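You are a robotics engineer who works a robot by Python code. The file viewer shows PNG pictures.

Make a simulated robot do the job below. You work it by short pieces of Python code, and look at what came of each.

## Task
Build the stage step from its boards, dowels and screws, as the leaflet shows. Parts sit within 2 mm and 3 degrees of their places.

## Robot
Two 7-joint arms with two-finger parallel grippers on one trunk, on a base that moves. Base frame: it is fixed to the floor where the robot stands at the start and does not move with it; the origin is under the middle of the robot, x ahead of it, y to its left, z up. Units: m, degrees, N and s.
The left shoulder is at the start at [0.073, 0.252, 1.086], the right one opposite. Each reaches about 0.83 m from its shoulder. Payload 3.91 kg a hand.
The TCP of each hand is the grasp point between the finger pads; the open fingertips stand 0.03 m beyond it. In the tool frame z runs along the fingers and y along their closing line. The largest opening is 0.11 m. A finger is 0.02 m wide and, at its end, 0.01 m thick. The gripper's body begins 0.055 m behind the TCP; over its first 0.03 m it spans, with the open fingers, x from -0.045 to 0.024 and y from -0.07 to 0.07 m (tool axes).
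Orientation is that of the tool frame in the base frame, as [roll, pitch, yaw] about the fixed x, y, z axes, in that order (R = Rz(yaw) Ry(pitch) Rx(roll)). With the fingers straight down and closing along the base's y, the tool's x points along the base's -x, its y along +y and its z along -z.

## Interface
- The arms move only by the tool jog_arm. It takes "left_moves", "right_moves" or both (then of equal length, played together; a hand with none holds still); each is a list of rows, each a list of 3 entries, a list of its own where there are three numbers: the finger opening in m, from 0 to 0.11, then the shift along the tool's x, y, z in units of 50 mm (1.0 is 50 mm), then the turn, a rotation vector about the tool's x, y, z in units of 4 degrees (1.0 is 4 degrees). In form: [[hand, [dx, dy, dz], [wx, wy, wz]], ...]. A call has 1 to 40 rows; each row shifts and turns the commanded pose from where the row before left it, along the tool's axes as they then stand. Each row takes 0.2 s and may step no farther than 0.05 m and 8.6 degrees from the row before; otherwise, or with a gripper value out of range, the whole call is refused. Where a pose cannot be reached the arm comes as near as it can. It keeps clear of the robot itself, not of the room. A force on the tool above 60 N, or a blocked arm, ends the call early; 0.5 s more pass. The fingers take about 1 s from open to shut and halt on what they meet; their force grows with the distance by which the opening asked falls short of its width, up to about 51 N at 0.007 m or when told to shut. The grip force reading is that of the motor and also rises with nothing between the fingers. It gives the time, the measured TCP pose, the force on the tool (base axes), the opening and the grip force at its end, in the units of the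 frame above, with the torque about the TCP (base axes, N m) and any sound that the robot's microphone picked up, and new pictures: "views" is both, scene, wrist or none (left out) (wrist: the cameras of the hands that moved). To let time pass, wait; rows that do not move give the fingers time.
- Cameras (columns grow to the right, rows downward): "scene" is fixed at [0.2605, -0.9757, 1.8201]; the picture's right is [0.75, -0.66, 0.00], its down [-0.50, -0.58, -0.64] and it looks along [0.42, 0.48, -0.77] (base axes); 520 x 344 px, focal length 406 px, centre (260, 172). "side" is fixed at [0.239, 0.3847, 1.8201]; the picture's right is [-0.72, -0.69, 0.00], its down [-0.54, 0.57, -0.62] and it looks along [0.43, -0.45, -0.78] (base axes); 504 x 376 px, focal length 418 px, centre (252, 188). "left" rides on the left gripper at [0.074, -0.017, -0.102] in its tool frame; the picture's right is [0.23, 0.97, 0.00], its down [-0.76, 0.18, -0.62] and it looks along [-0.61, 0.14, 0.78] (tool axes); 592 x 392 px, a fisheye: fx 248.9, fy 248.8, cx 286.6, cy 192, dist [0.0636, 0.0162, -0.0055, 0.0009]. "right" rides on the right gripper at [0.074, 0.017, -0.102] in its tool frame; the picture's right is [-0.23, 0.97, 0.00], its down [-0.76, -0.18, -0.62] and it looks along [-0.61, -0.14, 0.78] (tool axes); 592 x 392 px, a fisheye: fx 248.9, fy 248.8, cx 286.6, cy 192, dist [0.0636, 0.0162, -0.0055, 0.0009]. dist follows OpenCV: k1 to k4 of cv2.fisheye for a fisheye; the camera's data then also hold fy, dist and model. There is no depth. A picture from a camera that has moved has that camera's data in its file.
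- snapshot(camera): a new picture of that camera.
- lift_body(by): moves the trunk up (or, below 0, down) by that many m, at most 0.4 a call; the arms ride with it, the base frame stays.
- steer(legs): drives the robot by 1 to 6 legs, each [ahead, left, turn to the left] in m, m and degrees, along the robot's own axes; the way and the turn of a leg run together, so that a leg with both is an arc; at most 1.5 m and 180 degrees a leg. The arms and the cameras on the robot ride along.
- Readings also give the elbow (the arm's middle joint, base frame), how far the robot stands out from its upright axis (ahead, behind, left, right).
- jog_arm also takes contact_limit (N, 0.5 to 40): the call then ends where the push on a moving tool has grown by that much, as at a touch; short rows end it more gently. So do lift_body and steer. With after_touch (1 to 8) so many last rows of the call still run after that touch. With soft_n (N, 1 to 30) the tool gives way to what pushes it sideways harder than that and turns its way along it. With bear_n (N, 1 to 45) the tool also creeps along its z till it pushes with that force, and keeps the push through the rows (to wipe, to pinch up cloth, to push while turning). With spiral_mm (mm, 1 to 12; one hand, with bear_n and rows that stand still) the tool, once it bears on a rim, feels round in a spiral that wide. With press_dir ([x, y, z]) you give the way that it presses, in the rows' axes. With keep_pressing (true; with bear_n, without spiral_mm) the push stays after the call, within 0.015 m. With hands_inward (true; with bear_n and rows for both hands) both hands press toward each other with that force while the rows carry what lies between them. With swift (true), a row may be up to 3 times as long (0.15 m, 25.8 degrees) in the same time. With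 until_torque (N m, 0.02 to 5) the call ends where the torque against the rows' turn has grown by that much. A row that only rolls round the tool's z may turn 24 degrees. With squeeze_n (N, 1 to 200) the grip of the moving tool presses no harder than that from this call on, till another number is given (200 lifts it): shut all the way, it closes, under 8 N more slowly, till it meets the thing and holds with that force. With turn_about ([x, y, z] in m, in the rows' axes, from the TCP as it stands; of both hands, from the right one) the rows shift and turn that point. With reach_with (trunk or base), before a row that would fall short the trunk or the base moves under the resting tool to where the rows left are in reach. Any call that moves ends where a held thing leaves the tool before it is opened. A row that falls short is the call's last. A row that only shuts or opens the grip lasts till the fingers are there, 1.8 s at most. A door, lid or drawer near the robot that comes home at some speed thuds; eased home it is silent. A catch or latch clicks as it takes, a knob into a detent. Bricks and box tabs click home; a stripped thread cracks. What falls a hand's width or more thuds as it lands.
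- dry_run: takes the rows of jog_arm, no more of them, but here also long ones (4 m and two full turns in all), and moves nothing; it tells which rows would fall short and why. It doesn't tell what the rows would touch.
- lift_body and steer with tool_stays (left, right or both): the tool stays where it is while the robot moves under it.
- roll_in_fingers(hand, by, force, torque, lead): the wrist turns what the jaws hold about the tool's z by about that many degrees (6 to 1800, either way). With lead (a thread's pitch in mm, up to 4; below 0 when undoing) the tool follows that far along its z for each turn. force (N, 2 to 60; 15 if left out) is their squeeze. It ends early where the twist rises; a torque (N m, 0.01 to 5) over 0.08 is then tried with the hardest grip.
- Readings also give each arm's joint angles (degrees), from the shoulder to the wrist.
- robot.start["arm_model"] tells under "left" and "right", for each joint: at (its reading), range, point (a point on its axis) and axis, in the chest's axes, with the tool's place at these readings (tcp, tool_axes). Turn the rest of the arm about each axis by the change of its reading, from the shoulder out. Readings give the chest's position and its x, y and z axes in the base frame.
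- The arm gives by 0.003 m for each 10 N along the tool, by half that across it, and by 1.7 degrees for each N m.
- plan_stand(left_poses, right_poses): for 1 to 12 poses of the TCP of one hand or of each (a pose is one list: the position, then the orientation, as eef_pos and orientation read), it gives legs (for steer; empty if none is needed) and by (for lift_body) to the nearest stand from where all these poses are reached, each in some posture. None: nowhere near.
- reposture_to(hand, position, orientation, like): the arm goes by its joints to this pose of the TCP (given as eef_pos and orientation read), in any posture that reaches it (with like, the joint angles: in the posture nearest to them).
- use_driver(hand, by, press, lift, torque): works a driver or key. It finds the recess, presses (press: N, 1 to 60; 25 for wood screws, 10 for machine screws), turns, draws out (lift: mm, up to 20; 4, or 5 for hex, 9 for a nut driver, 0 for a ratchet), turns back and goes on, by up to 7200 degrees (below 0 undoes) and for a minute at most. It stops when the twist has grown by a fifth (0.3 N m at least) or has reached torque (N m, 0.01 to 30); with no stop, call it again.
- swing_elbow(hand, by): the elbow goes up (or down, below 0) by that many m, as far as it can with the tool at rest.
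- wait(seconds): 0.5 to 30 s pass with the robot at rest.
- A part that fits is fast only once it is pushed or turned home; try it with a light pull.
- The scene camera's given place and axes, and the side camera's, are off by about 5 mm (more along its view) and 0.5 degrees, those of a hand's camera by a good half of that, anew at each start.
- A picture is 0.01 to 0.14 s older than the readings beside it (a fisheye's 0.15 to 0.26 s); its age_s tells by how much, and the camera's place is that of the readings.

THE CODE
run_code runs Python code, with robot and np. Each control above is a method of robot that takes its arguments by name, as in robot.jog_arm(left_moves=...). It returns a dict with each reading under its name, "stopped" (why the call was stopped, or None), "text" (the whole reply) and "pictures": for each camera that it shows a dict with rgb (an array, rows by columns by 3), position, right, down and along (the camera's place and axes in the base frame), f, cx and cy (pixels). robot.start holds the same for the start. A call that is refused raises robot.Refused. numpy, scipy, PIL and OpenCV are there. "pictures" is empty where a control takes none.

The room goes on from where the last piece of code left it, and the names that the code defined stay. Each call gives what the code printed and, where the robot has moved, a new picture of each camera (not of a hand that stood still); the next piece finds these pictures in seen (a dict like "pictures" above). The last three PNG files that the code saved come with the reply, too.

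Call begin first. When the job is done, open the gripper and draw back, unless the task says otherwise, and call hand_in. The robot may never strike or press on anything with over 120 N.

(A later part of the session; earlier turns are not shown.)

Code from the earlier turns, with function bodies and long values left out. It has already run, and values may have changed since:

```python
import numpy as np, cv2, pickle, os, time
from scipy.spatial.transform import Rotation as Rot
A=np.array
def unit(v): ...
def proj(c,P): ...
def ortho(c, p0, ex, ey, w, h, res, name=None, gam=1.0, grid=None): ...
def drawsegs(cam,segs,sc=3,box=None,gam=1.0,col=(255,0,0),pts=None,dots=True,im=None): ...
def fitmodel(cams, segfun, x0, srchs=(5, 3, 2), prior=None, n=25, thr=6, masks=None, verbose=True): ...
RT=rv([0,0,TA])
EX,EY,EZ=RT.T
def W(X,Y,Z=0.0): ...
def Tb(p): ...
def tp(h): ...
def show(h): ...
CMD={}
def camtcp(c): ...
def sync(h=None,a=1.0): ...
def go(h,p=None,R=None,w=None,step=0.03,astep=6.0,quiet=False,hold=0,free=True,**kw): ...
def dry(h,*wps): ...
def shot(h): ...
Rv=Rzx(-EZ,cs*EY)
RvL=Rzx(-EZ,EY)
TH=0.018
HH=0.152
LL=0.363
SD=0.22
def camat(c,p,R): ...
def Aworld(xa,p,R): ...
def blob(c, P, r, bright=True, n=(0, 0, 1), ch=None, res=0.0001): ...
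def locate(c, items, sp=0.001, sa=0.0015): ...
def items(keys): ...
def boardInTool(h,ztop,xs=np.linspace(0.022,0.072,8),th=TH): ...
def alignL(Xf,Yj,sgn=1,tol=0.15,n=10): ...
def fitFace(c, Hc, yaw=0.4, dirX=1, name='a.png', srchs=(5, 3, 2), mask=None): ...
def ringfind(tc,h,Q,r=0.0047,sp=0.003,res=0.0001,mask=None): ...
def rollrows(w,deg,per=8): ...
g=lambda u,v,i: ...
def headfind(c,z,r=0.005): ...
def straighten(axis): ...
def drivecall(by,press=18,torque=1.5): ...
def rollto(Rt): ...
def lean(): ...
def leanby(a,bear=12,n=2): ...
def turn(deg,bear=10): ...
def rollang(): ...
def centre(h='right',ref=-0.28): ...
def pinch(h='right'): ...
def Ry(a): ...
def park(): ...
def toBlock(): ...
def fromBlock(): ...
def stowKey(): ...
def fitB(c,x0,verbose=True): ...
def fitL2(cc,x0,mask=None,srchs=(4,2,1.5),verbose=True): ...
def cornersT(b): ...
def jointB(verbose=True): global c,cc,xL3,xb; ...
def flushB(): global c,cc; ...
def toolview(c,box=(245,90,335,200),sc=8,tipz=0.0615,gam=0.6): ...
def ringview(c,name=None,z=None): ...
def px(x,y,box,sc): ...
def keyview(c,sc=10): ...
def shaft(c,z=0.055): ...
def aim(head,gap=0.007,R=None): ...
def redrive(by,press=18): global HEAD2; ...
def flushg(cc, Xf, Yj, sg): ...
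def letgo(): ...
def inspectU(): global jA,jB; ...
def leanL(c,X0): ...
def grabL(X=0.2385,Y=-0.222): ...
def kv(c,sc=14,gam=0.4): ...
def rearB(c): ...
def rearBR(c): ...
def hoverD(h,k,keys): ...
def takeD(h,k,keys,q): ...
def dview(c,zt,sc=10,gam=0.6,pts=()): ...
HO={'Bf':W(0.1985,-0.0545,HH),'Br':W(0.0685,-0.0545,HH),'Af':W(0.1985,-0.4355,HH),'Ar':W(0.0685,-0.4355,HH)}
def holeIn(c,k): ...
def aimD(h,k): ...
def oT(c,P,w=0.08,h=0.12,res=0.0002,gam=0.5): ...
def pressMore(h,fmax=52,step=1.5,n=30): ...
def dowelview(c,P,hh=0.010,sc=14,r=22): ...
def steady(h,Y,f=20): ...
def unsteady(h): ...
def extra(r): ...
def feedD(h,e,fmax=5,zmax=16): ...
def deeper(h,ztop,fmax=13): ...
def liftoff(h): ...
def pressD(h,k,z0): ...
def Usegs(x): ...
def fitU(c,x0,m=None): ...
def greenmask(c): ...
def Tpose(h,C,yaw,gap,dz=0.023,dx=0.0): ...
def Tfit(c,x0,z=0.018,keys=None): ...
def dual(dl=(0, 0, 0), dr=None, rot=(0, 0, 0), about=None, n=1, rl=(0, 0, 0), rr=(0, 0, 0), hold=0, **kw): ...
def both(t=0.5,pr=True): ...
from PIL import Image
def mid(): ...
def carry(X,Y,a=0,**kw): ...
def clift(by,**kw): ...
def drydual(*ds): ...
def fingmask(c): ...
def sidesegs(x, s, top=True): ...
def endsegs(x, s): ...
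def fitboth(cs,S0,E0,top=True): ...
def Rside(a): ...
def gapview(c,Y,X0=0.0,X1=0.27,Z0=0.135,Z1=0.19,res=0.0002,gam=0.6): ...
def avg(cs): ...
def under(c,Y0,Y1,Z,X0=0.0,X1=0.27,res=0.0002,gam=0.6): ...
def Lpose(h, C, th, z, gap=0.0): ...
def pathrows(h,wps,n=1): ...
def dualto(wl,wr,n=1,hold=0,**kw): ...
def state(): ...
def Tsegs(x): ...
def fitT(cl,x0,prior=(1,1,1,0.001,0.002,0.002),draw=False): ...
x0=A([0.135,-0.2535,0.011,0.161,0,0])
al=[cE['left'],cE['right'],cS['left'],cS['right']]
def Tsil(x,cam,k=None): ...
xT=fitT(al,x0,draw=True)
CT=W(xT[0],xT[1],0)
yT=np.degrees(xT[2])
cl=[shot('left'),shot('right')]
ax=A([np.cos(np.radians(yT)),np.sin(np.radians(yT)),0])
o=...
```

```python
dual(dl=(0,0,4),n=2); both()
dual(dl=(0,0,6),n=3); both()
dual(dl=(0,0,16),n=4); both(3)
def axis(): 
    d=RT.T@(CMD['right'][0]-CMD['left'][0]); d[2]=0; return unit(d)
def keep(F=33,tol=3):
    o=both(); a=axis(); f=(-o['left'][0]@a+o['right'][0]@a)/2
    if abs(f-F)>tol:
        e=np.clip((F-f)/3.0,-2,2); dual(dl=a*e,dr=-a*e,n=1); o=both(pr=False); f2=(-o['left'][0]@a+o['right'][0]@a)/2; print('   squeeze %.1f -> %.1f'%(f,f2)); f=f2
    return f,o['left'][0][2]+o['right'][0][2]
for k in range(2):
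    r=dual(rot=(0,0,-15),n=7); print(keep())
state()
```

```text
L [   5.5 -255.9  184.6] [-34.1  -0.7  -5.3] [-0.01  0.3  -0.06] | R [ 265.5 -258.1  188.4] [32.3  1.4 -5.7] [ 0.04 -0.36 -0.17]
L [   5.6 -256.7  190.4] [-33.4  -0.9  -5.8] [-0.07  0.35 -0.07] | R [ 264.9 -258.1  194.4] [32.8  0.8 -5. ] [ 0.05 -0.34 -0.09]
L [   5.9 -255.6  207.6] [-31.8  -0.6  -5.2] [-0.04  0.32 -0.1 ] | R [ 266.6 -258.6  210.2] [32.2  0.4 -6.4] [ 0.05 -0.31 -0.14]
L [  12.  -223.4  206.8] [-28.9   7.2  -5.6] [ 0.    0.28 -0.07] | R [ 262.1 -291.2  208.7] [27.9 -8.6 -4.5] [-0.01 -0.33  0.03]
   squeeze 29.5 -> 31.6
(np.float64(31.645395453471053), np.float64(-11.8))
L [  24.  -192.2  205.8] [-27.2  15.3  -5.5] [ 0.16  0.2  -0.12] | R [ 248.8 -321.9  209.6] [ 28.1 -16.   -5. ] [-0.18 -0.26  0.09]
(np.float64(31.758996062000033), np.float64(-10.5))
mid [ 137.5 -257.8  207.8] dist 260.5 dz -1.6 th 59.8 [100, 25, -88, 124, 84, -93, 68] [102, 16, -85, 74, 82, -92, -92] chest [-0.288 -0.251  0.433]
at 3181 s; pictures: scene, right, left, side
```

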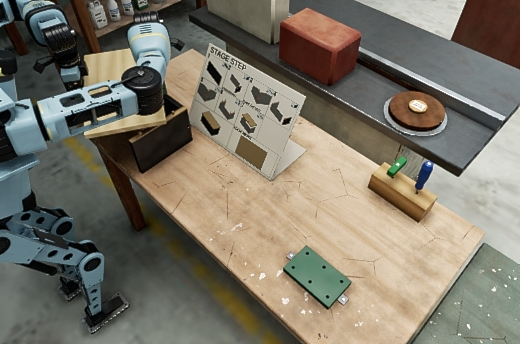

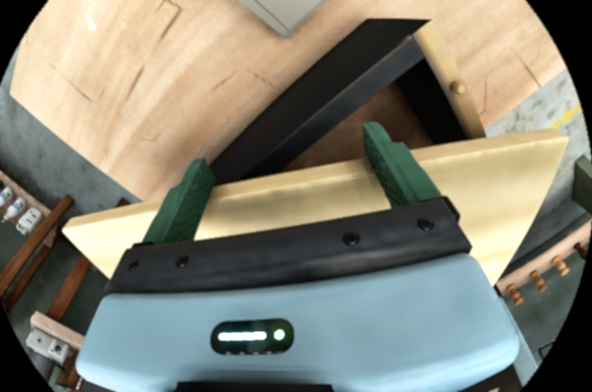

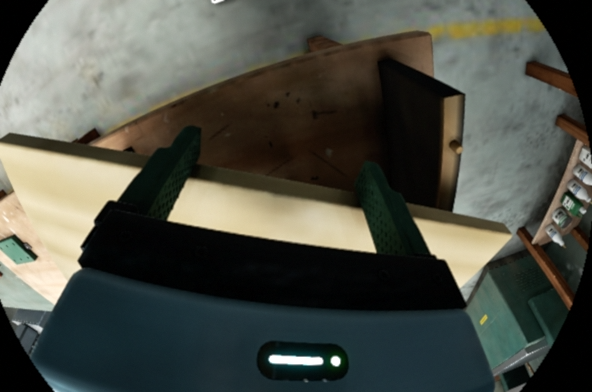

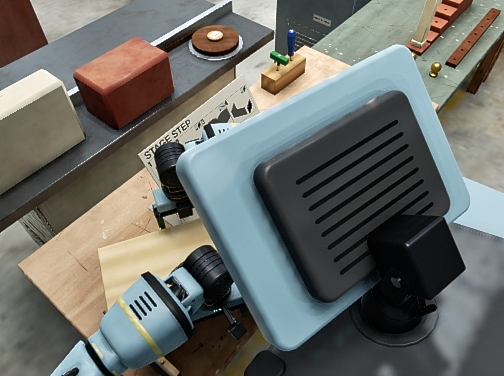

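```python
for k in range(4):
    r=dual(rot=(0,0,-15),n=7); f,w=keep()
    if r['stopped'] or w>-8 or w<-15: print('check',f,w); break
state()
```

```text
L [  46.  -165.6  205.9] [-21.1  21.2  -5.6] [ 0.09  0.31 -0.07] | R [ 229.8 -348.4  208. ] [ 20.  -21.8  -5.9] [-0.14 -0.25  0.26]
   squeeze 29.7 -> 32.2
L [  73.2 -144.   206. ] [-15.3  27.8  -6. ] [ 0.29  0.19 -0.14] | R [ 201.3 -369.   206.9] [ 14.8 -27.6  -4.9] [-0.28 -0.12  0.24]
L [ 103.3 -130.3  205.7] [-6.6 30.9 -6.5] [ 0.28  0.13 -0.1 ] | R [ 173.1 -381.7  206.9] [  7.2 -30.9  -5.4] [-0.27 -0.11  0.45]
L [ 136.  -125.8  205.6] [ 1.6 32.8 -6.1] [ 0.36  0.06 -0.17] | R [ 140.7 -384.5  206. ] [ -1.1 -33.2  -6.6] [-0.3  -0.11  0.44]
mid [ 138.7 -256.1  206.4] dist 260.0 dz -0.5 th 0.7 [104, 33, -89, 107, 86, -90, -15] [98, 34, -82, 108, 82, -95, -18] chest [-0.288 -0.251  0.432]
at 3191 s; pictures: scene, right, left, side
```

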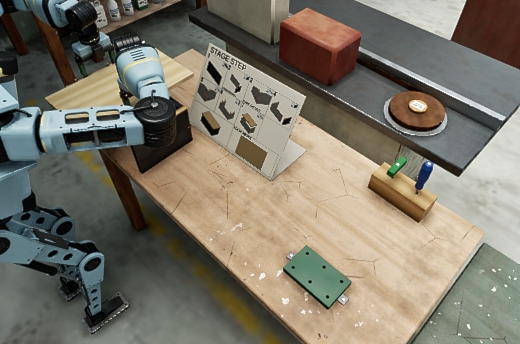

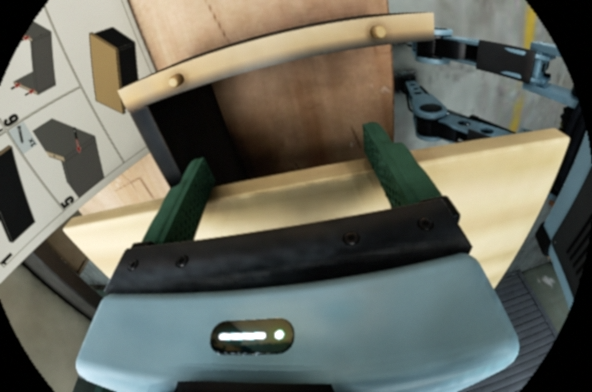

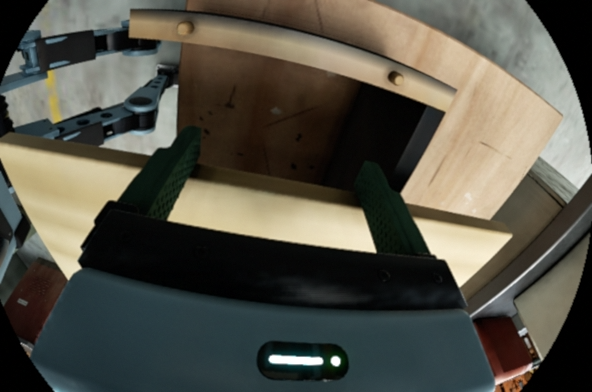

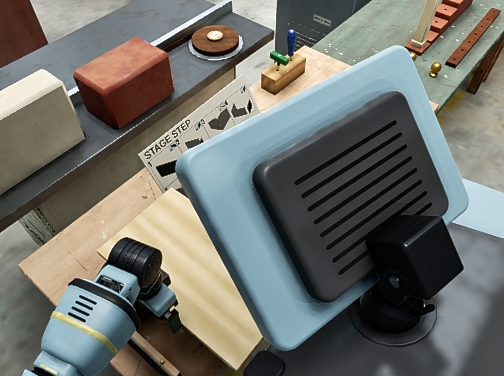

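```python
cQ={h:shot(h) for h in('left','right')}
for k in range(6):
    r=dual(rot=(0,0,-15),n=7); f,w=keep()
    if r['stopped'] or w>-8 or w<-15: print('check',f,w); break
state()
ims=[]
HQ={}
for k in HO:
    h='left' if k[0]=='B' else 'right'; cc=camat(cQ[h],*camtcp(cQ[h])); P,s=blob(cc,HO[k]+EZ*0.009,0.0037); HQ[k]=P; print(k,np.round(Tb(P)*1000,1),round(float(s),1))
    im=ortho(cc,P,EX,-EY,0.04,0.04,0.0001).copy(); cv2.circle(im,(200,200),37,(255,0,0),1); ims.append(im)
Image.fromarray(np.hstack(ims)).save('d.png')
```

```text
L [ 169.4 -129.2  208.4] [ 9.3 32.2 -5.5] [ 0.48 -0.15 -0.11] | R [ 106.  -379.6  206.2] [ -9.5 -32.4  -5.7] [-0.29  0.12  0.47]
L [ 199.9 -139.9  207.6] [16.6 28.3 -6.2] [ 0.57 -0.19 -0.03] | R [  74.6 -367.1  205.4] [-17.  -27.5  -5. ] [-0.27  0.05  0.39]
L [ 225.9 -160.3  209.4] [23.4 22.9 -6. ] [ 0.49 -0.42  0.06] | R [  48.3 -346.5  205.8] [-24.  -22.9  -5.2] [-0.27  0.14  0.33]
L [ 248.  -184.7  210.8] [29.8 15.9 -6.8] [ 0.37 -0.7   0.11] | R [  26.9 -320.4  204.8] [-29.8 -16.   -4.5] [-0.11  0.28  0.36]
L [ 260.2 -214.3  211.6] [35.2  7.9 -6.6] [ 0.22 -0.73  0.41] | R [  10.9 -288.8  207.3] [-34.6  -8.7  -5.1] [-0.11  0.3   0.25]
L [ 264.4 -248.   210.5] [39.6 -1.  -6.7] [-0.08 -0.77  0.42] | R [   6.1 -256.4  205.1] [-39.7   0.2  -4.3] [0.05 0.34 0.16]
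   squeeze 39.7 -> 32.0
mid [ 135.9 -253.4  208.8] dist 259.8 dz 5.1 th -88.6 [105, 3, -90, 59, 86, -88, -122] [96, 15, -85, 120, 81, -98, 102] chest [-0.288 -0.251  0.434]
Bf [195.7 -63.8 161. ] 22.5
Br [ 64.5 -66.4 161. ] 24.4
Af [ 200.7 -444.9  161. ] 32.9
Ar [  69.2 -446.7  161. ] 33.8
at 3208 s; pictures: scene, right, left, side, d.png
```

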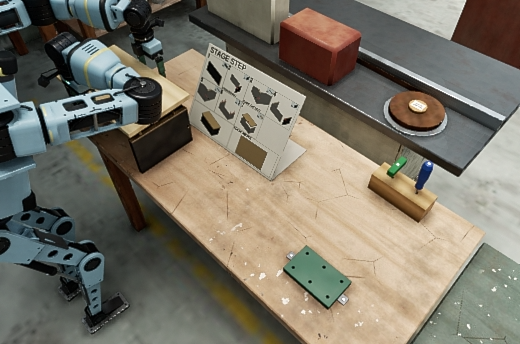

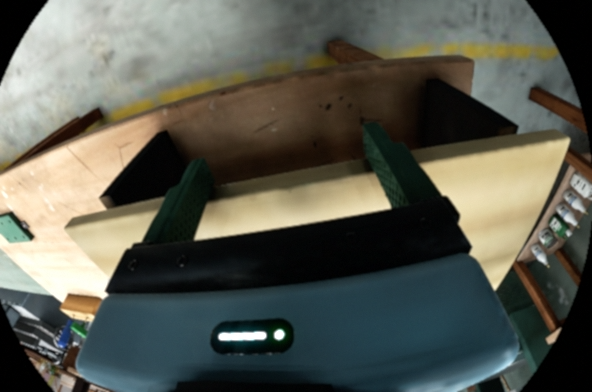

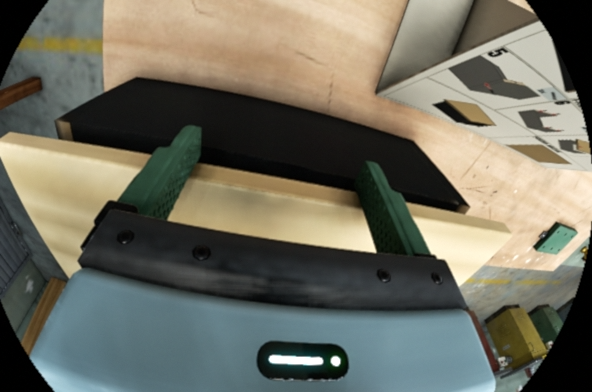

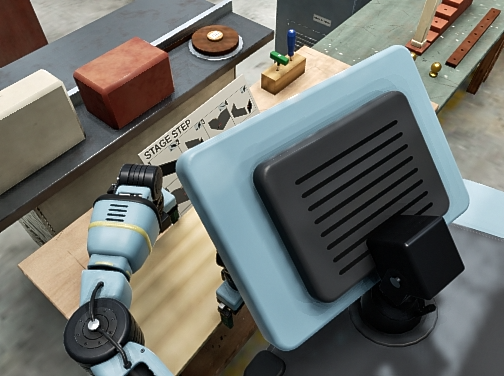

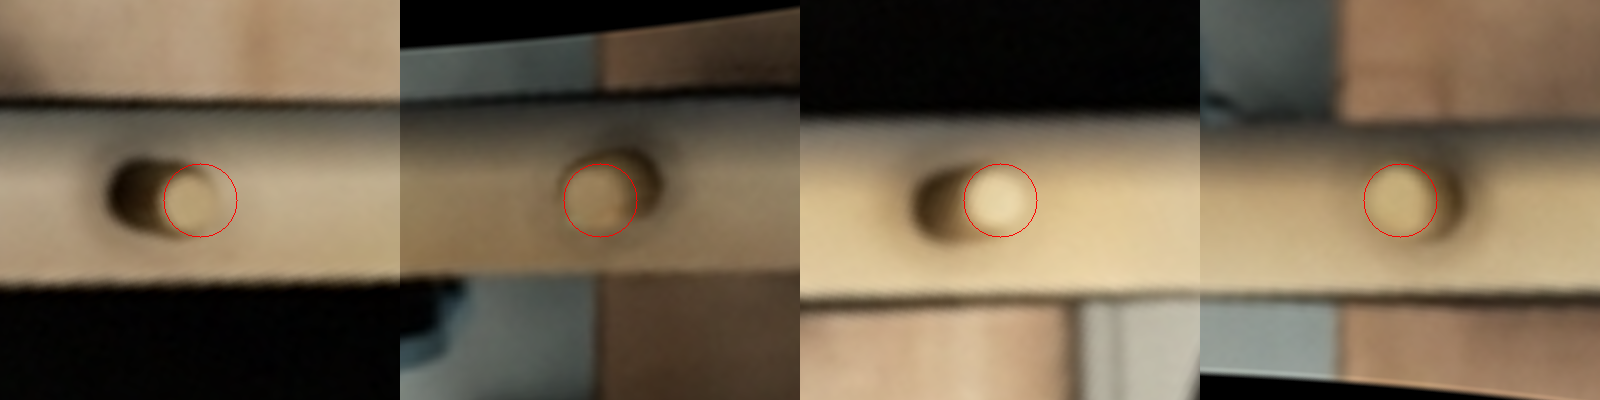

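```python
def fitH(x0,draw=True):
    cl=[shot('left'),shot('right')]; cams=[camat(c,*camtcp(c)) for c in cl]; ms=[]
    for c in cl:
        m=fingmask(c); m[205:]=False; m[205:262,490:]=True; m[205:262,:92]=True; ms.append(m)
    def sf(x,cam,k):
        o=Tsil(x,cam,k); P,R=Tsegs(x); i=0 if Tb(cam['position'])[0]<0.13 else 2; o[('e',i)]=(P[i]+R[:,2]*TH,P[i+1]+R[:,2]*TH); return o
    x,ob=fitmodel(cams,sf,x0,(4,2.5,1.5),n=120,thr=3,masks=ms,prior=[0.005,0.005,0.02,0.005,0.02,0.02],verbose=False)
    print('T',np.round(x[[0,1,3]]*1000,1),np.round(np.degrees(x[[2,4,5]]),2))
    if draw: Image.fromarray(np.vstack([drawsegs(cc,list(sf(x,cc,0).values()),2,(0,40,592,290),gam=0.8) for cc in cams])).save('d.png')
    return x,cl
m,_=mid(); t=Tb(m); show('left'); show('right')
xH,cl=fitH(A([t[0],t[1],0.02,0.185,0,-0.015]))
```

```text
left T [ 264.9 -249.2  211.9] z [ 0.024  0.003 -1.   ] y [ 0.034 -0.999 -0.002] F [32.1 -1.  -6.4] M [-0.08 -0.68  0.39] w 0.1 g 0.1 q [105, 3, -90, 59, 86, -88, -122]
right T [   6.  -256.4  205.7] z [-0.007 -0.007 -1.   ] y [-0.036  0.999 -0.007] F [-32.5   0.7  -4.6] M [0.11 0.3  0.15] w 0.1 g 0.6 q [96, 15, -85, 120, 81, -98, 102]
T [ 136.9 -253.8  185.3] [ 1.97  0.22 -1.61]
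at 3209 s; pictures: scene, side, d.png
```

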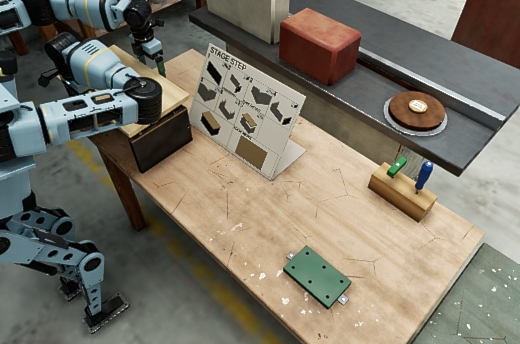

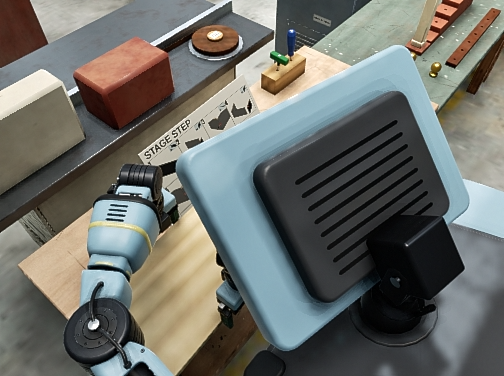

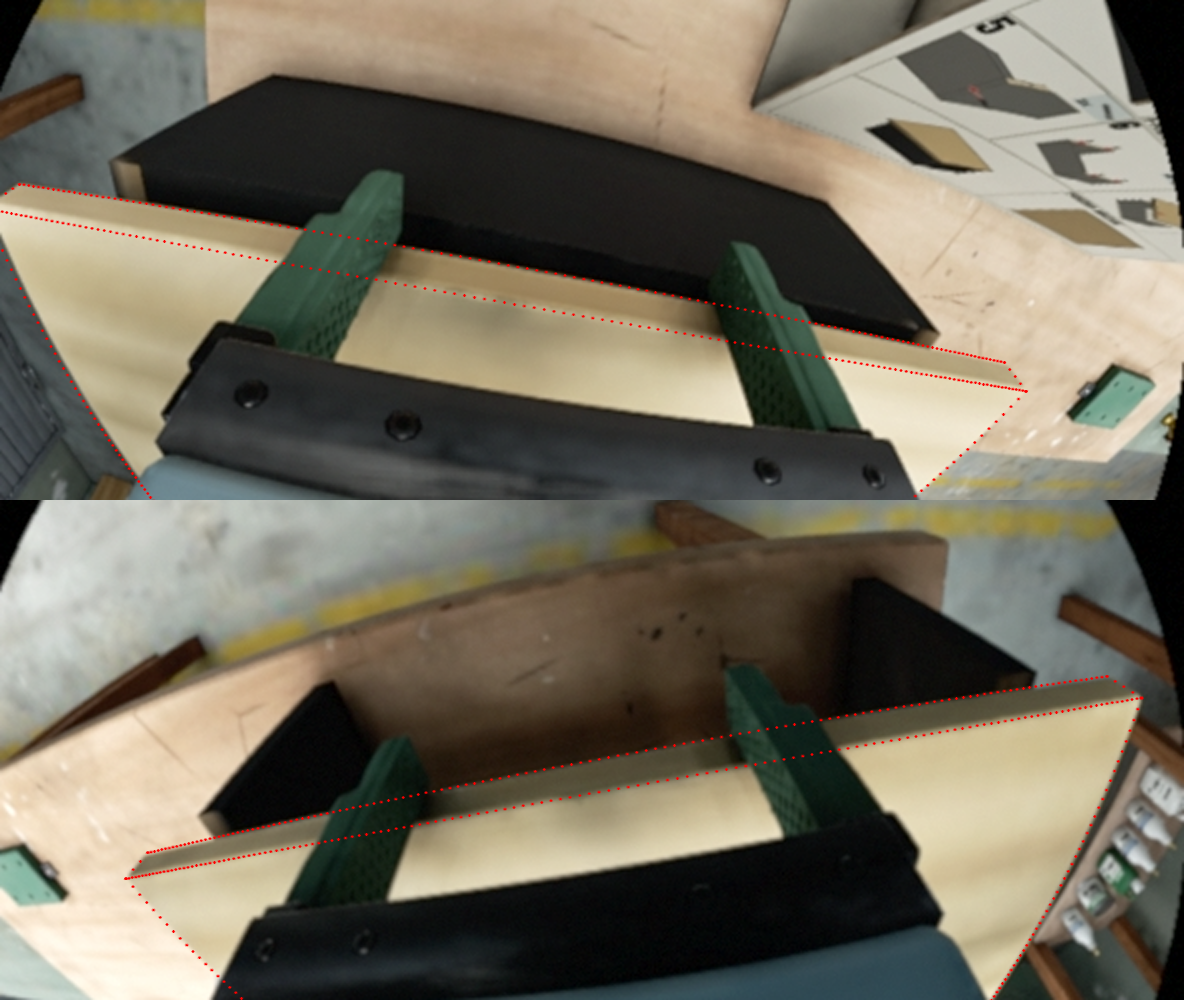

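```python
XG=A([0.1455,-0.2552,np.radians(0.88),0.171,0,0])
def correct(x,g,n=4):
    return dual(dl=(g-x)[[0,1,3]]*1000,rot=np.degrees((g-x)[[4,5,2]]),about=W(x[0],x[1],x[3]),n=n)
correct(xH,XG); keep()
xH,cl=fitH(XG,False)
def Uout(x,cam,k=None):
    # x: X of the frame's middle, Y, yaw, dz, rx, ry
    R=RT@Rot.from_rotvec([x[4],x[5],x[2]]).as_matrix(); O=W(x[0],x[1],x[3]); f=lambda a,b,c_:O+R@A([a,b,c_]); h=SD/2; w=LL/2+TH
    if Tb(cam['position'])[0]>0.13: return {'bot':(f(h,-w,0),f(h,w,0)),'A':(f(h,-w,0),f(h,-w,HH)),'B':(f(h,w,0),f(h,w,HH))}
    o={}
    for nm,s in(('A',-1),('B',1)):
        o[nm]=(f(-h,s*w,0),f(-h,s*w,HH)); o[nm+'b']=(f(-h,s*w,0),f(-h,s*(w-TH),0)); o[nm+'i']=(f(-h,s*(w-TH),0),f(-h+0.12,s*(w-TH),0))
    return o
def fitUo(cl,xh,x0,draw=True):
    cams=[camat(c,*camtcp(c)) for c in cl]; ms=[]; P,R=Tsegs(xh)
    for c,cc in zip(cl,cams):
        m=fingmask(c); i=0 if Tb(cc['position'])[0]<0.13 else 2; uv=proj(cc,np.linspace(P[i],P[i+1],30)); uv=uv[np.argsort(uv[:,0])]
        mm=np.ones(m.shape,np.uint8); cv2.fillPoly(mm,[np.vstack([[[0,uv[0,1]]],uv,[[592,uv[-1,1]],[592,392],[0,392]]]).astype(np.int32)],0); ms.append(m&cv2.erode(mm,np.ones((7,7),np.uint8)).astype(bool))
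    x,ob=fitmodel(cams,Uout,x0,(5,3,1.5),n=80,thr=2.5,masks=ms,prior=[0.005,0.005,0.02,0.0005,0.001,0.001],verbose=False)
    print('U',np.round(x[[0,1,3]]*1000,1),np.round(np.degrees(x[[2,4,5]]),2),[(o[1],len(o[2])) for o in ob])
    if draw: Image.fromarray(np.vstack([drawsegs(cc,list(Uout(x,cc).values())+list(Tsil(xh,cc).values()),2,(0,40,592,290),gam=0.7) for cc in cams])).save('d.png')
    return x
XU=A([0.137,-0.2553,np.radians(0.88),0,0,0]); xU=fitUo(cl,xH,XU)
```

```text
L [ 273.2 -252.7  192.6] [32.7 -1.9 -8.4] [ 0.04 -0.66  0.51] | R [  15.3 -254.9  194.9] [-32.6   2.3  -4.4] [0.01 0.26 0.19]
T [ 144.9 -256.5  169.4] [1.28 0.14 0.62]
U [ 135.4 -253.9    1.5] [ 0.88 -0.14  0.08] [('bot', 80), ('A', 71), ('B', 32), ('A', 80), ('Ab', 80), ('Ai', 27), ('B', 36), ('Bb', 80), ('Bi', 7)]
at 3212 s; pictures: scene, right, left, side, d.png
```

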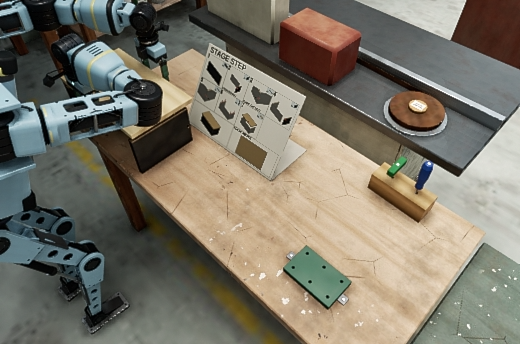

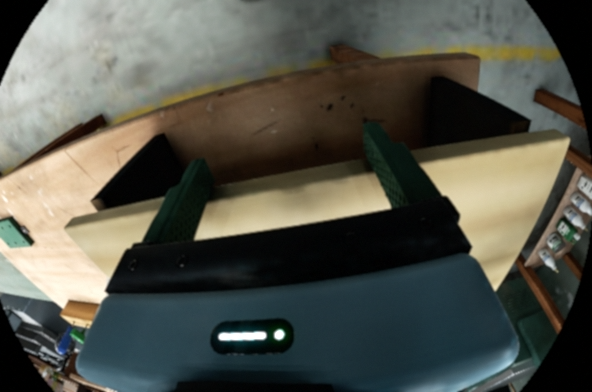

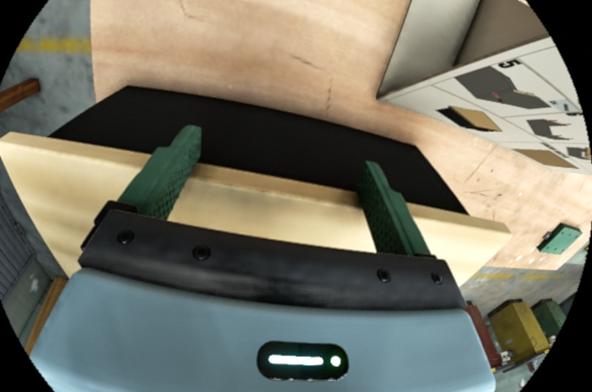

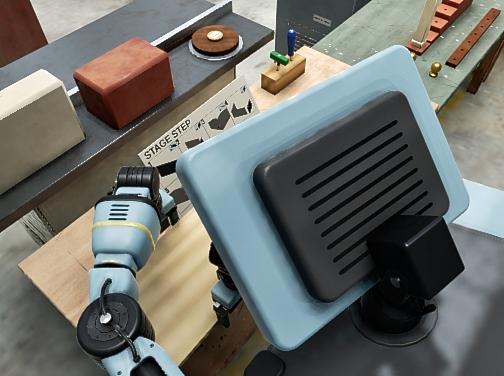

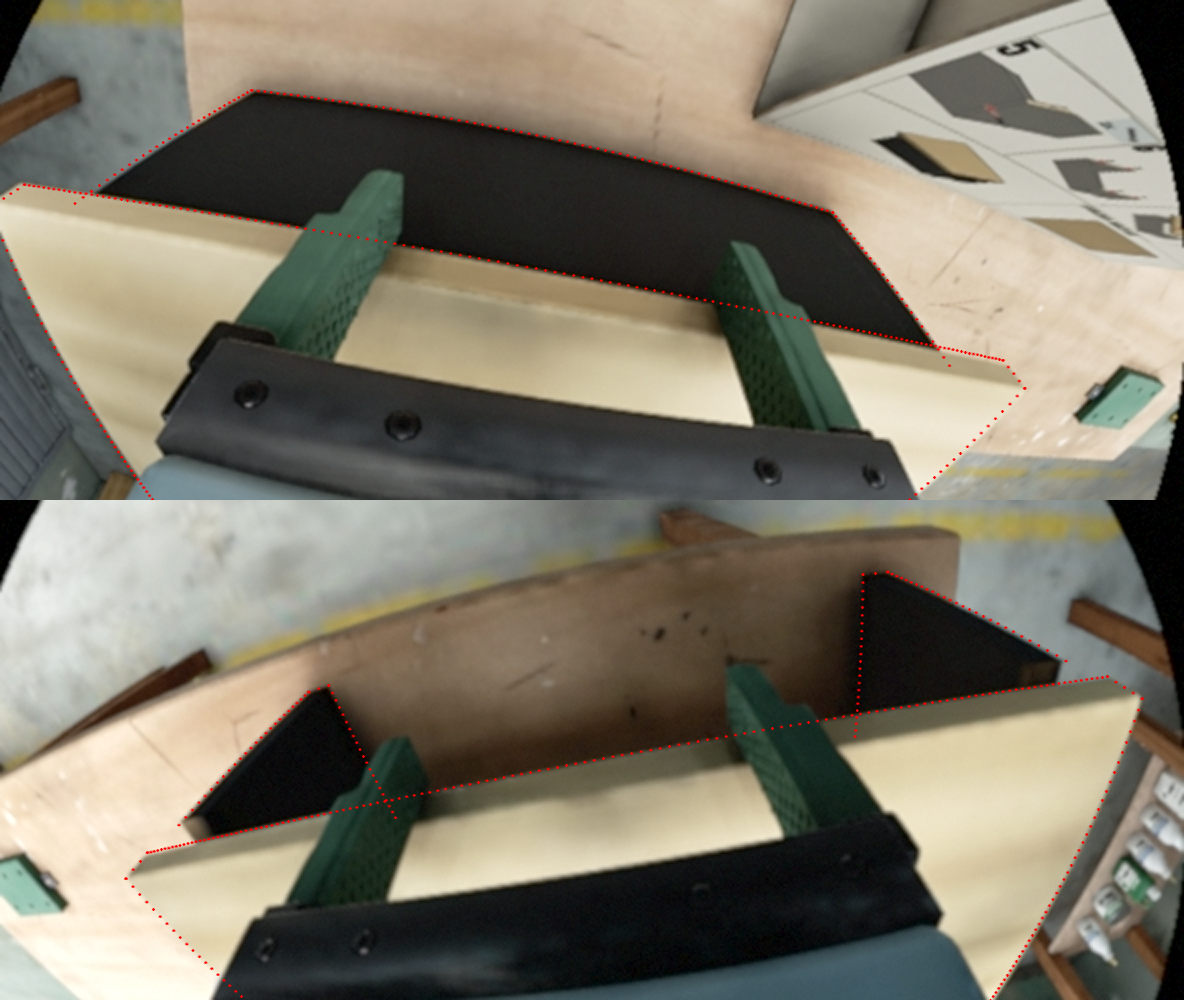

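```python
XG=A([0.1448,-0.2546,np.radians(0.88),0.165,0,0])
correct(xH,XG,3); keep()
xH,cl=fitH(XG,False); xU=fitUo(cl,xH,XU,False)
def net(o):
    pl,pr=tp('left'),tp('right'); c=(pl+pr)/2; F=o['left'][0]+o['right'][0]; M=o['left'][1]+o['right'][1]+np.cross(pl-c,o['left'][0])+np.cross(pr-c,o['right'][0]); return F,M
o=both(1.0); F0,M0=net(o); print(np.round(F0,1),np.round(M0,2))
```

```text
L [ 274.1 -251.4  190.6] [33.3 -2.8 -7.2] [ 0.07 -0.75  0.6 ] | R [  15.2 -254.5  188.7] [-33.    2.7  -3.8] [-0.05  0.29  0.29]
T [ 144.5 -255.2  165.6] [ 1.13 -0.13 -1.08]
U [ 134.7 -254.3    1.1] [ 0.95 -0.16  0.11] [('bot', 80), ('A', 71), ('B', 34), ('A', 80), ('Ab', 80), ('Ai', 21), ('B', 36), ('Bb', 80), ('Bi', 7)]
L [ 274.1 -251.3  190.6] [32.3 -3.1 -7.8] [ 0.1  -0.72  0.64] | R [  15.2 -254.5  188.6] [-34.2   2.3  -4. ] [-0.04  0.27  0.25]
[ -2.   -0.9 -11.8] [0.06 0.11 0.08]
at 3215 s; pictures: scene, right, left, side
```

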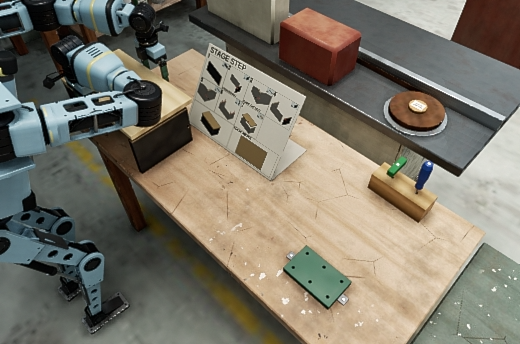

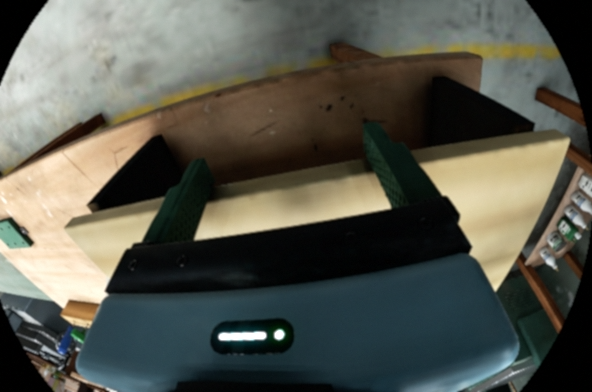

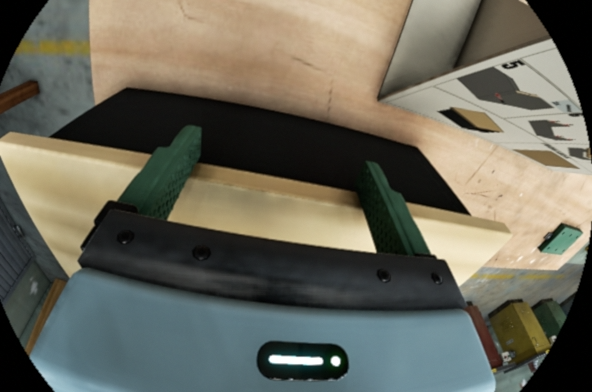

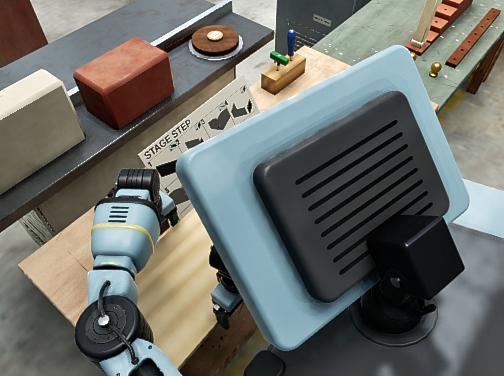

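```python
dual(dl=(-0.3,0.4,-1),rot=(0.05,0.4,-0.15),n=2)
def netp():
    o=both(0.6,False); F,M=net(o); c=(tp('left')+tp('right'))/2; s=F[2]+11.7
    print('mid',np.round(c*1000,1),'zL %.1f zR %.1f'%(tp('left')[2]*1e3,tp('right')[2]*1e3),'F',np.round(F,1),'M',np.round(M,2),'sq %.0f'%((o['left'][0][0]-o['right'][0][0])/2),('cop %.0f %.0f'%(-M[1]/s*1e3,M[0]/s*1e3)) if s>3 else ''); return F,M,s
for i in range(14):
    F,M,s=netp()
    if s>12: break
    rot=(np.clip(M[0]*0.25,-0.2,0.2),np.clip(M[1]*0.6,-0.25,0.25),0) if s>3 else (0,0,0)
    dual(dl=(0,0,-0.8),rot=rot,n=1)
xH,cl=fitH(xH,False); xU=fitUo(cl,xH,XU,False)
```

```text
mid [ 144.  -251.2  189. ] zL 188.4 zR 189.6 F [  0.4   0.8 -11.6] M [0.   0.11 0.01] sq 33 
mid [ 143.7 -251.4  188.2] zL 187.0 zR 189.4 F [  0.7   0.5 -11.1] M [ 0.02 -0.03 -0.16] sq 33 
mid [ 144.1 -251.6  187.2] zL 187.0 zR 187.4 F [  0.7  -0.5 -11.2] M [-0.01  0.12  0.03] sq 32 
mid [ 144.6 -251.7  186.4] zL 185.8 zR 187.1 F [ -0.   -0.2 -11.1] M [-0.01  0.14  0.06] sq 32 
mid [ 144.5 -252.1  185.7] zL 185.8 zR 185.6 F [  0.    1.5 -10.8] M [0.06 0.11 0.13] sq 34 
mid [ 143.1 -252.5  185.5] zL 185.5 zR 185.4 F [-1.2 -0.7 -9. ] M [0.51 0.3  0.04] sq 34 
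mid [ 143.3 -252.4  185.5] zL 185.7 zR 185.3 F [-0.7 -4.5  1.1] M [0.99 1.03 0.63] sq 36 cop -81 78
T [ 144.6 -252.7  162.1] [ 0.6   0.27 -0.3 ]
U [ 135.5 -252.4    3.4] [ 0.83 -0.22  0.01] [('bot', 80), ('A', 68), ('B', 14), ('A', 80), ('Ab', 80), ('Ai', 29), ('B', 34), ('Bb', 80)]
at 3225 s; pictures: scene, right, left, side
```

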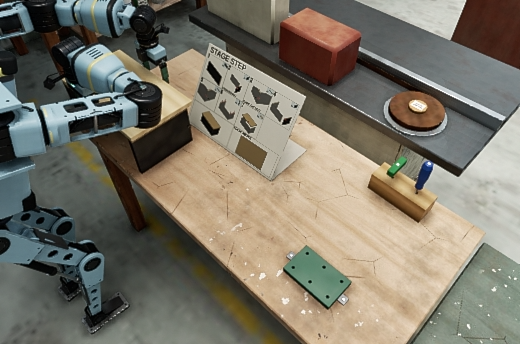

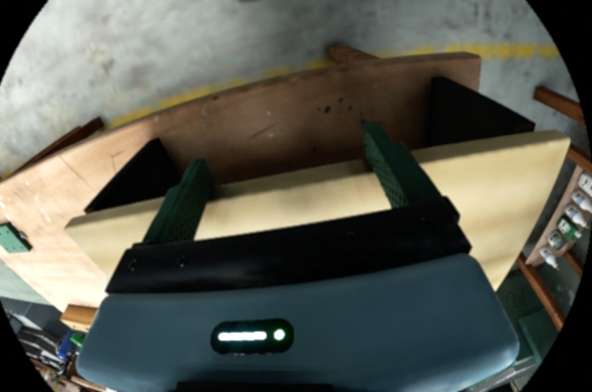

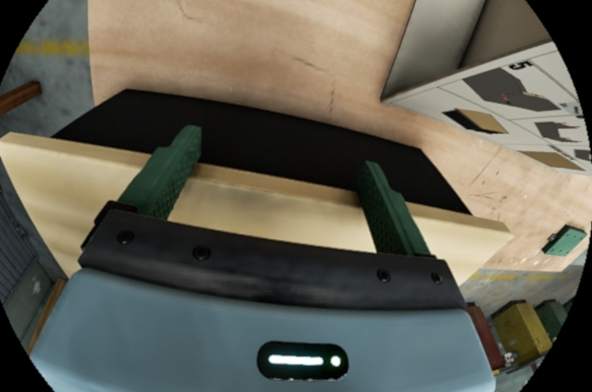

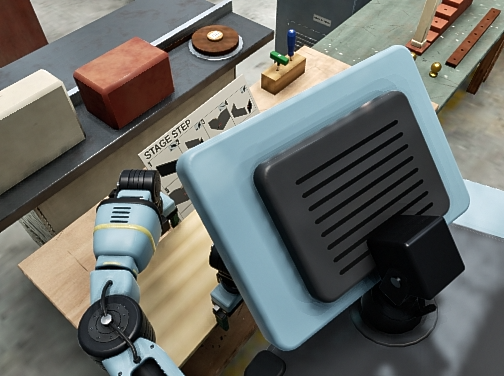

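```python
for i in range(8):
    d=(np.clip(F[0]*0.15,-0.6,0.6),np.clip(F[1]*0.15,-0.6,0.6),np.clip((s-14)*0.08,-0.7,0.5))
    rot=(np.clip(M[0]*0.25,-0.2,0.2),np.clip(M[1]*0.3,-0.25,0.25),np.clip(M[2]*0.2,-0.15,0.15))
    dual(dl=d,rot=rot,n=1); F,M,s=netp()
xH,cl=fitH(xH,False); xU=fitUo(cl,xH,XU,False)
```

```text
mid [ 145.1 -251.9  184.9] zL 184.3 zR 185.4 F [ 0.3 -1.8 -7.6] M [0.37 0.16 0.11] sq 33 cop -39 90
mid [ 144.2 -253.   183.3] zL 182.4 zR 184.2 F [  3.2  -1.  -12.9] M [ 0.01  0.1  -0.28] sq 33 
mid [ 143.7 -252.6  183.3] zL 182.6 zR 184.0 F [ 0.9  0.3 -7.7] M [-0.16 -0.25  0.26] sq 33 cop 62 -39
mid [ 143.7 -252.6  183.3] zL 182.7 zR 183.9 F [-0.6  0.3 -5.3] M [-0.19  0.05  0.2 ] sq 35 cop -8 -29
mid [ 143.7 -252.6  183.3] zL 182.7 zR 183.9 F [-0.4 -0.4 -3.8] M [-0.14 -0.16  0.2 ] sq 35 cop 20 -17
mid [ 143.2 -251.5  183.1] zL 182.8 zR 183.4 F [-0.9 -1.5 -4.6] M [-0.01 -0.22  0.72] sq 34 cop 32 -2
mid [ 143.1 -251.5  183. ] zL 182.8 zR 183.3 F [2.1 0.7 0.5] M [-0.05 -0.17  0.01] sq 33 cop 14 -4
mid [ 143.2 -251.5  183. ] zL 182.8 zR 183.3 F [-2.8 -1.2 -0.6] M [-0.05 -0.13  0.04] sq 34 cop 12 -5
T [ 144.5 -255.7  159.4] [ 0.76  0.27 -0.3 ]
U [ 134.2 -253.6    1.8] [ 0.79 -0.    0.11] [('bot', 80), ('A', 67), ('B', 30), ('A', 80), ('Ab', 80), ('Ai', 30), ('B', 35), ('Bb', 80), ('Bi', 6)]
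at 3234 s; pictures: scene, side
```

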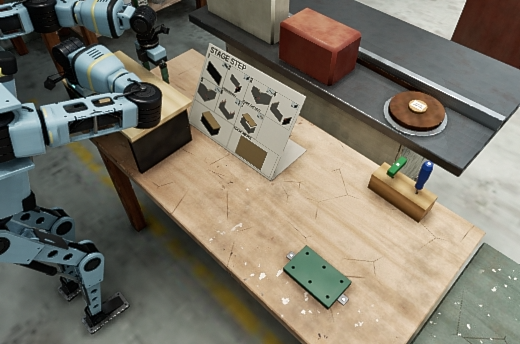

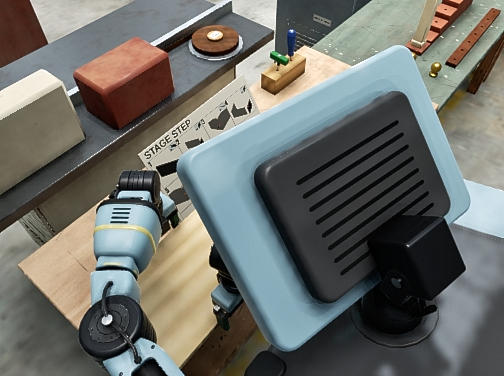

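```python
for i in range(8):
    d=(np.clip(F[0]*0.1,-0.4,0.4),np.clip(F[1]*0.1,-0.4,0.4),-0.8)
    rot=(np.clip(M[0]*0.15,-0.15,0.15),np.clip(M[1]*0.2,-0.2,0.2),np.clip(M[2]*0.1,-0.1,0.1))
    dual(dl=d,rot=rot,n=1); F,M,s=netp()
    if s>27: break
for i in range(6):
    if s<14: break
    dual(dl=(0,0,0.8),n=1); F,M,s=netp()
a=axis()
for i in range(12):
    o=both(); fl,fr=-o['left'][0]@a,o['right'][0]@a
    if max(fl,fr)<1.5: break
    e=np.clip((fl-fr)*0.15,-0.6,0.6)
    dual(dl=-a*(2+e),dr=a*(2-e),n=1)
dual(dl=-a*5,dr=a*5,n=2); both(); sync()
```

```text
mid [ 143.1 -251.5  183. ] zL 182.9 zR 183.1 F [-0.3  0.6  1.6] M [-0.09  0.16 -0.04] sq 34 cop -12 -7
mid [ 143.2 -251.8  182.6] zL 182.8 zR 182.5 F [-0.3  1.8  4.4] M [-0.02  0.03  0.16] sq 34 cop -2 -1
mid [ 143.3 -251.8  182.4] zL 182.2 zR 182.6 F [-0.6  0.5  7.4] M [-0.03  0.   -0.07] sq 33 cop -0 -2
mid [ 143.2 -251.8  182.4] zL 182.2 zR 182.6 F [1.1 1.2 8. ] M [-0.07 -0.13  0.11] sq 34 cop 7 -4
mid [ 144.  -253.2  181.7] zL 181.0 zR 182.5 F [-0.6  0.6 14.4] M [-0.07  0.19  0.09] sq 34 cop -7 -3
mid [ 143.9 -252.5  181.9] zL 181.5 zR 182.3 F [-3.9 -1.2 15.2] M [-0.03  0.2   0.84] sq 33 cop -8 -1
mid [ 143.8 -252.5  181.8] zL 181.5 zR 182.2 F [ 0.6  0.2 15.9] M [-0.05  0.11 -0.06] sq 34 cop -4 -2
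mid [ 143.8 -252.5  181.8] zL 181.5 zR 182.2 F [ 1.  -1.1 15.4] M [-0.07  0.33 -0.21] sq 33 cop -12 -3
mid [ 143.8 -252.5  181.8] zL 181.3 zR 182.3 F [-0.2 -1.5 11.1] M [-0.08 -0.02  0.03] sq 33 cop 1 -3
mid [ 143.9 -252.5  181.8] zL 181.3 zR 182.3 F [-0.5  0.2  7.2] M [0.   0.17 0.35] sq 33 cop -9 0
mid [ 143.9 -252.5  181.8] zL 181.3 zR 182.3 F [ 0.1 -1.1  5.3] M [-0.06  0.22  0.17] sq 33 cop -13 -4
mid [ 143.9 -252.5  181.8] zL 181.3 zR 182.3 F [ 0.9 -0.7 -0.2] M [-0.06  0.23  0.04] sq 32 cop -20 -5
L [ 273.5 -251.6  181.3] [32.8 -3.2 -2.1] [-0.   -0.61  0.51] | R [  14.3 -253.4  182.3] [-33.1   0.8   3.7] [-0.02  0.2   0.12]
L [ 273.5 -251.6  181.3] [27.4 -1.2  0.6] [-0.   -0.57  0.51] | R [  14.2 -253.4  182.3] [-28.7   2.3   0.2] [0.02 0.18 0.16]
L [ 273.7 -251.6  181.2] [21.9 -0.4  0.4] [ 0.01 -0.47  0.54] | R [  14.2 -253.4  182.2] [-21.6   2.7   0.3] [-0.06  0.17  0.24]
L [ 273.9 -251.6  181.1] [14.8  2.5  2.2] [-0.07 -0.28  0.55] | R [  14.1 -253.4  182.2] [-14.9   1.6  -1.5] [0.03 0.1  0.34]
L [ 274.1 -251.3  180.6] [10.8  2.9  1.3] [-0.03 -0.23  0.56] | R [  14.1 -253.4  182.2] [-10.9   0.7  -1.1] [0.01 0.12 0.39]
L [ 274.5 -252.8  179.6] [7.  2.  2.5] [-0.02 -0.16  0.37] | R [  13.8 -253.8  182.4] [-6.6  1.2 -1.3] [-0.08  0.04  0.39]
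L [ 274.3 -253.8  179.7] [3.3 0.8 1.1] [-0.01 -0.06  0.15] | R [  13.2 -254.7  182.5] [-2.8  0.5  0.8] [0.   0.05 0.15]
L [ 276.2 -254.6  180. ] [ 0.2 -0.4 -0.9] [-0.02  0.01  0.01] | R [  12.2 -256.1  181.5] [ 0.2  0.5 -0.5] [-0.02 -0.01  0.01]
L [ 280.1 -254.2  179.4] [-0.3  0.4  0.5] [0.   0.01 0.01] | R [   7.7 -255.4  183.6] [-0.4 -0.1  0.3] [-0.02  0.    0.01]
at 3255 s; pictures: scene, right, left, side
```

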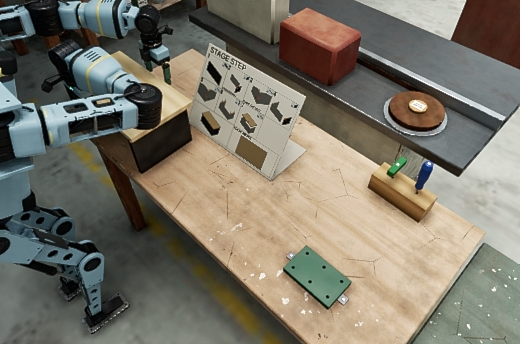

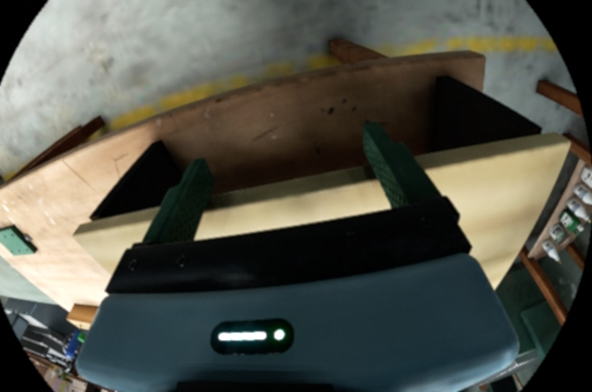

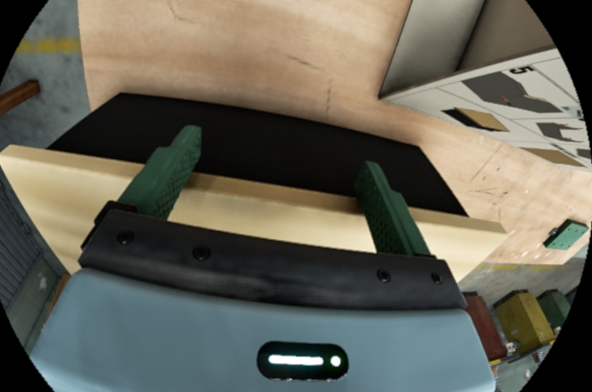

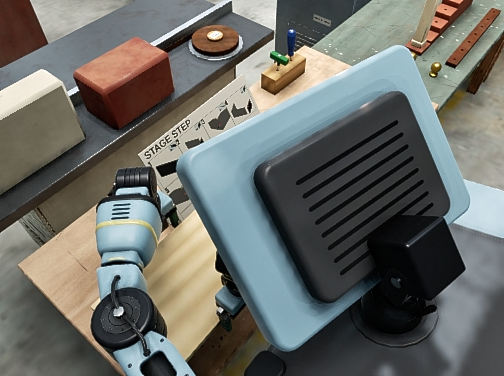

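```python
dual(dl=a*-4+A([0,0,30]),dr=a*4+A([0,0,30]),n=4); dual(dl=(0,0,40),n=4); sync()
for k in range(3): dual(rot=(0,0,30),n=7)
sync(); state()
go('right',W(0.10,-0.50,0.27),Rv,quiet=True)
go('left',W(0.13,0.0,0.28),RvL,quiet=True)
dry('left',(W(0.13,0.08,0.22),Rside(-45)),(W(0.13,0.03,0.20),Rside(-90)))
```

```text
mid [ 145.6 -255.1  251.5] dist 283.3 dz -1.1 th -0.4 [108, 36, -86, 107, 91, -91, -20] [104, 36, -81, 108, 88, -97, -18] chest [-0.288 -0.251  0.432]
3 6 every row is in reach
at 3266 s; pictures: scene, right, left, side
```

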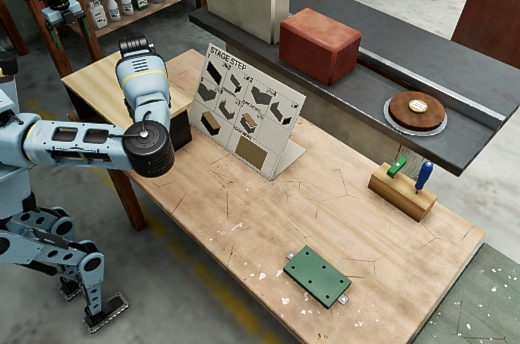

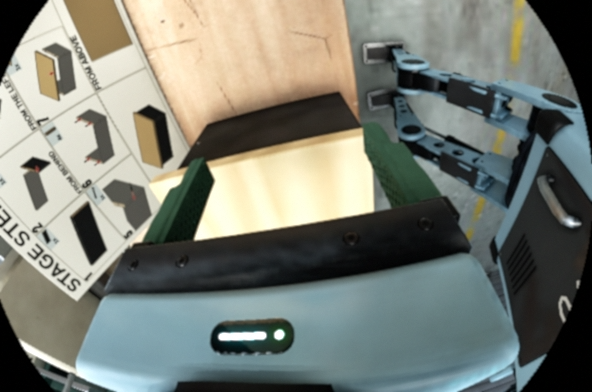

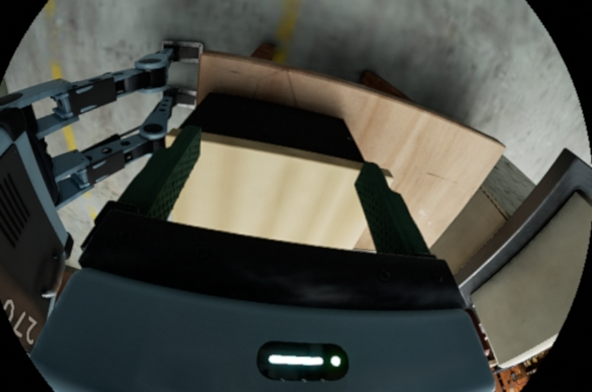

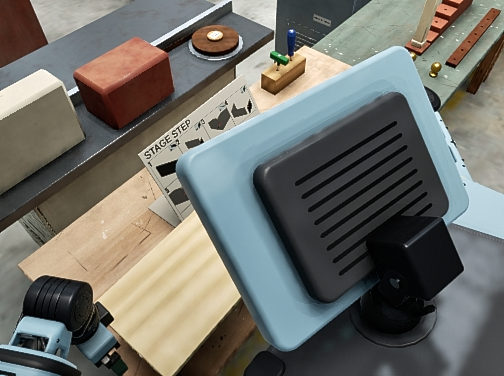

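```python
go('left',W(0.14,0.08,0.22),Rside(-45),w=0.11,quiet=True)
go('left',W(0.14,0.005,0.1885),Rside(-70))
def bright(cs,k=1.6):
    c=avg(cs); c['rgb']=np.clip(c['rgb']*k,0,255).astype(np.uint8); return c
c=bright([shot('left') for i in range(2)],1.4); print(Tb(camat(c,*camtcp(c))['position']))
g1=gapview(c,-0.064,0.0,0.29)
go('left',W(0.14,0.005,0.16),Rside(-85),quiet=True)
c=bright([shot('left') for i in range(2)],1.6)
Image.fromarray(np.vstack([g1,gapview(c,-0.064,0.0,0.29)])).save('d.png')
```

```text
go err 2.1mm 0.7deg left T [138.7   3.6 187.6] z [ 0.01  -0.937 -0.349] y [1.    0.009 0.004] F [ 0.1 -0.3 -0.7] M [ 0.    0.   -0.02] w 0.1101 g 0.0 q [75, 67, -76, 95, 151, -58, -96]
[0.1241 0.1264 0.1526]
at 3273 s; pictures: scene, left, side, d.png
```

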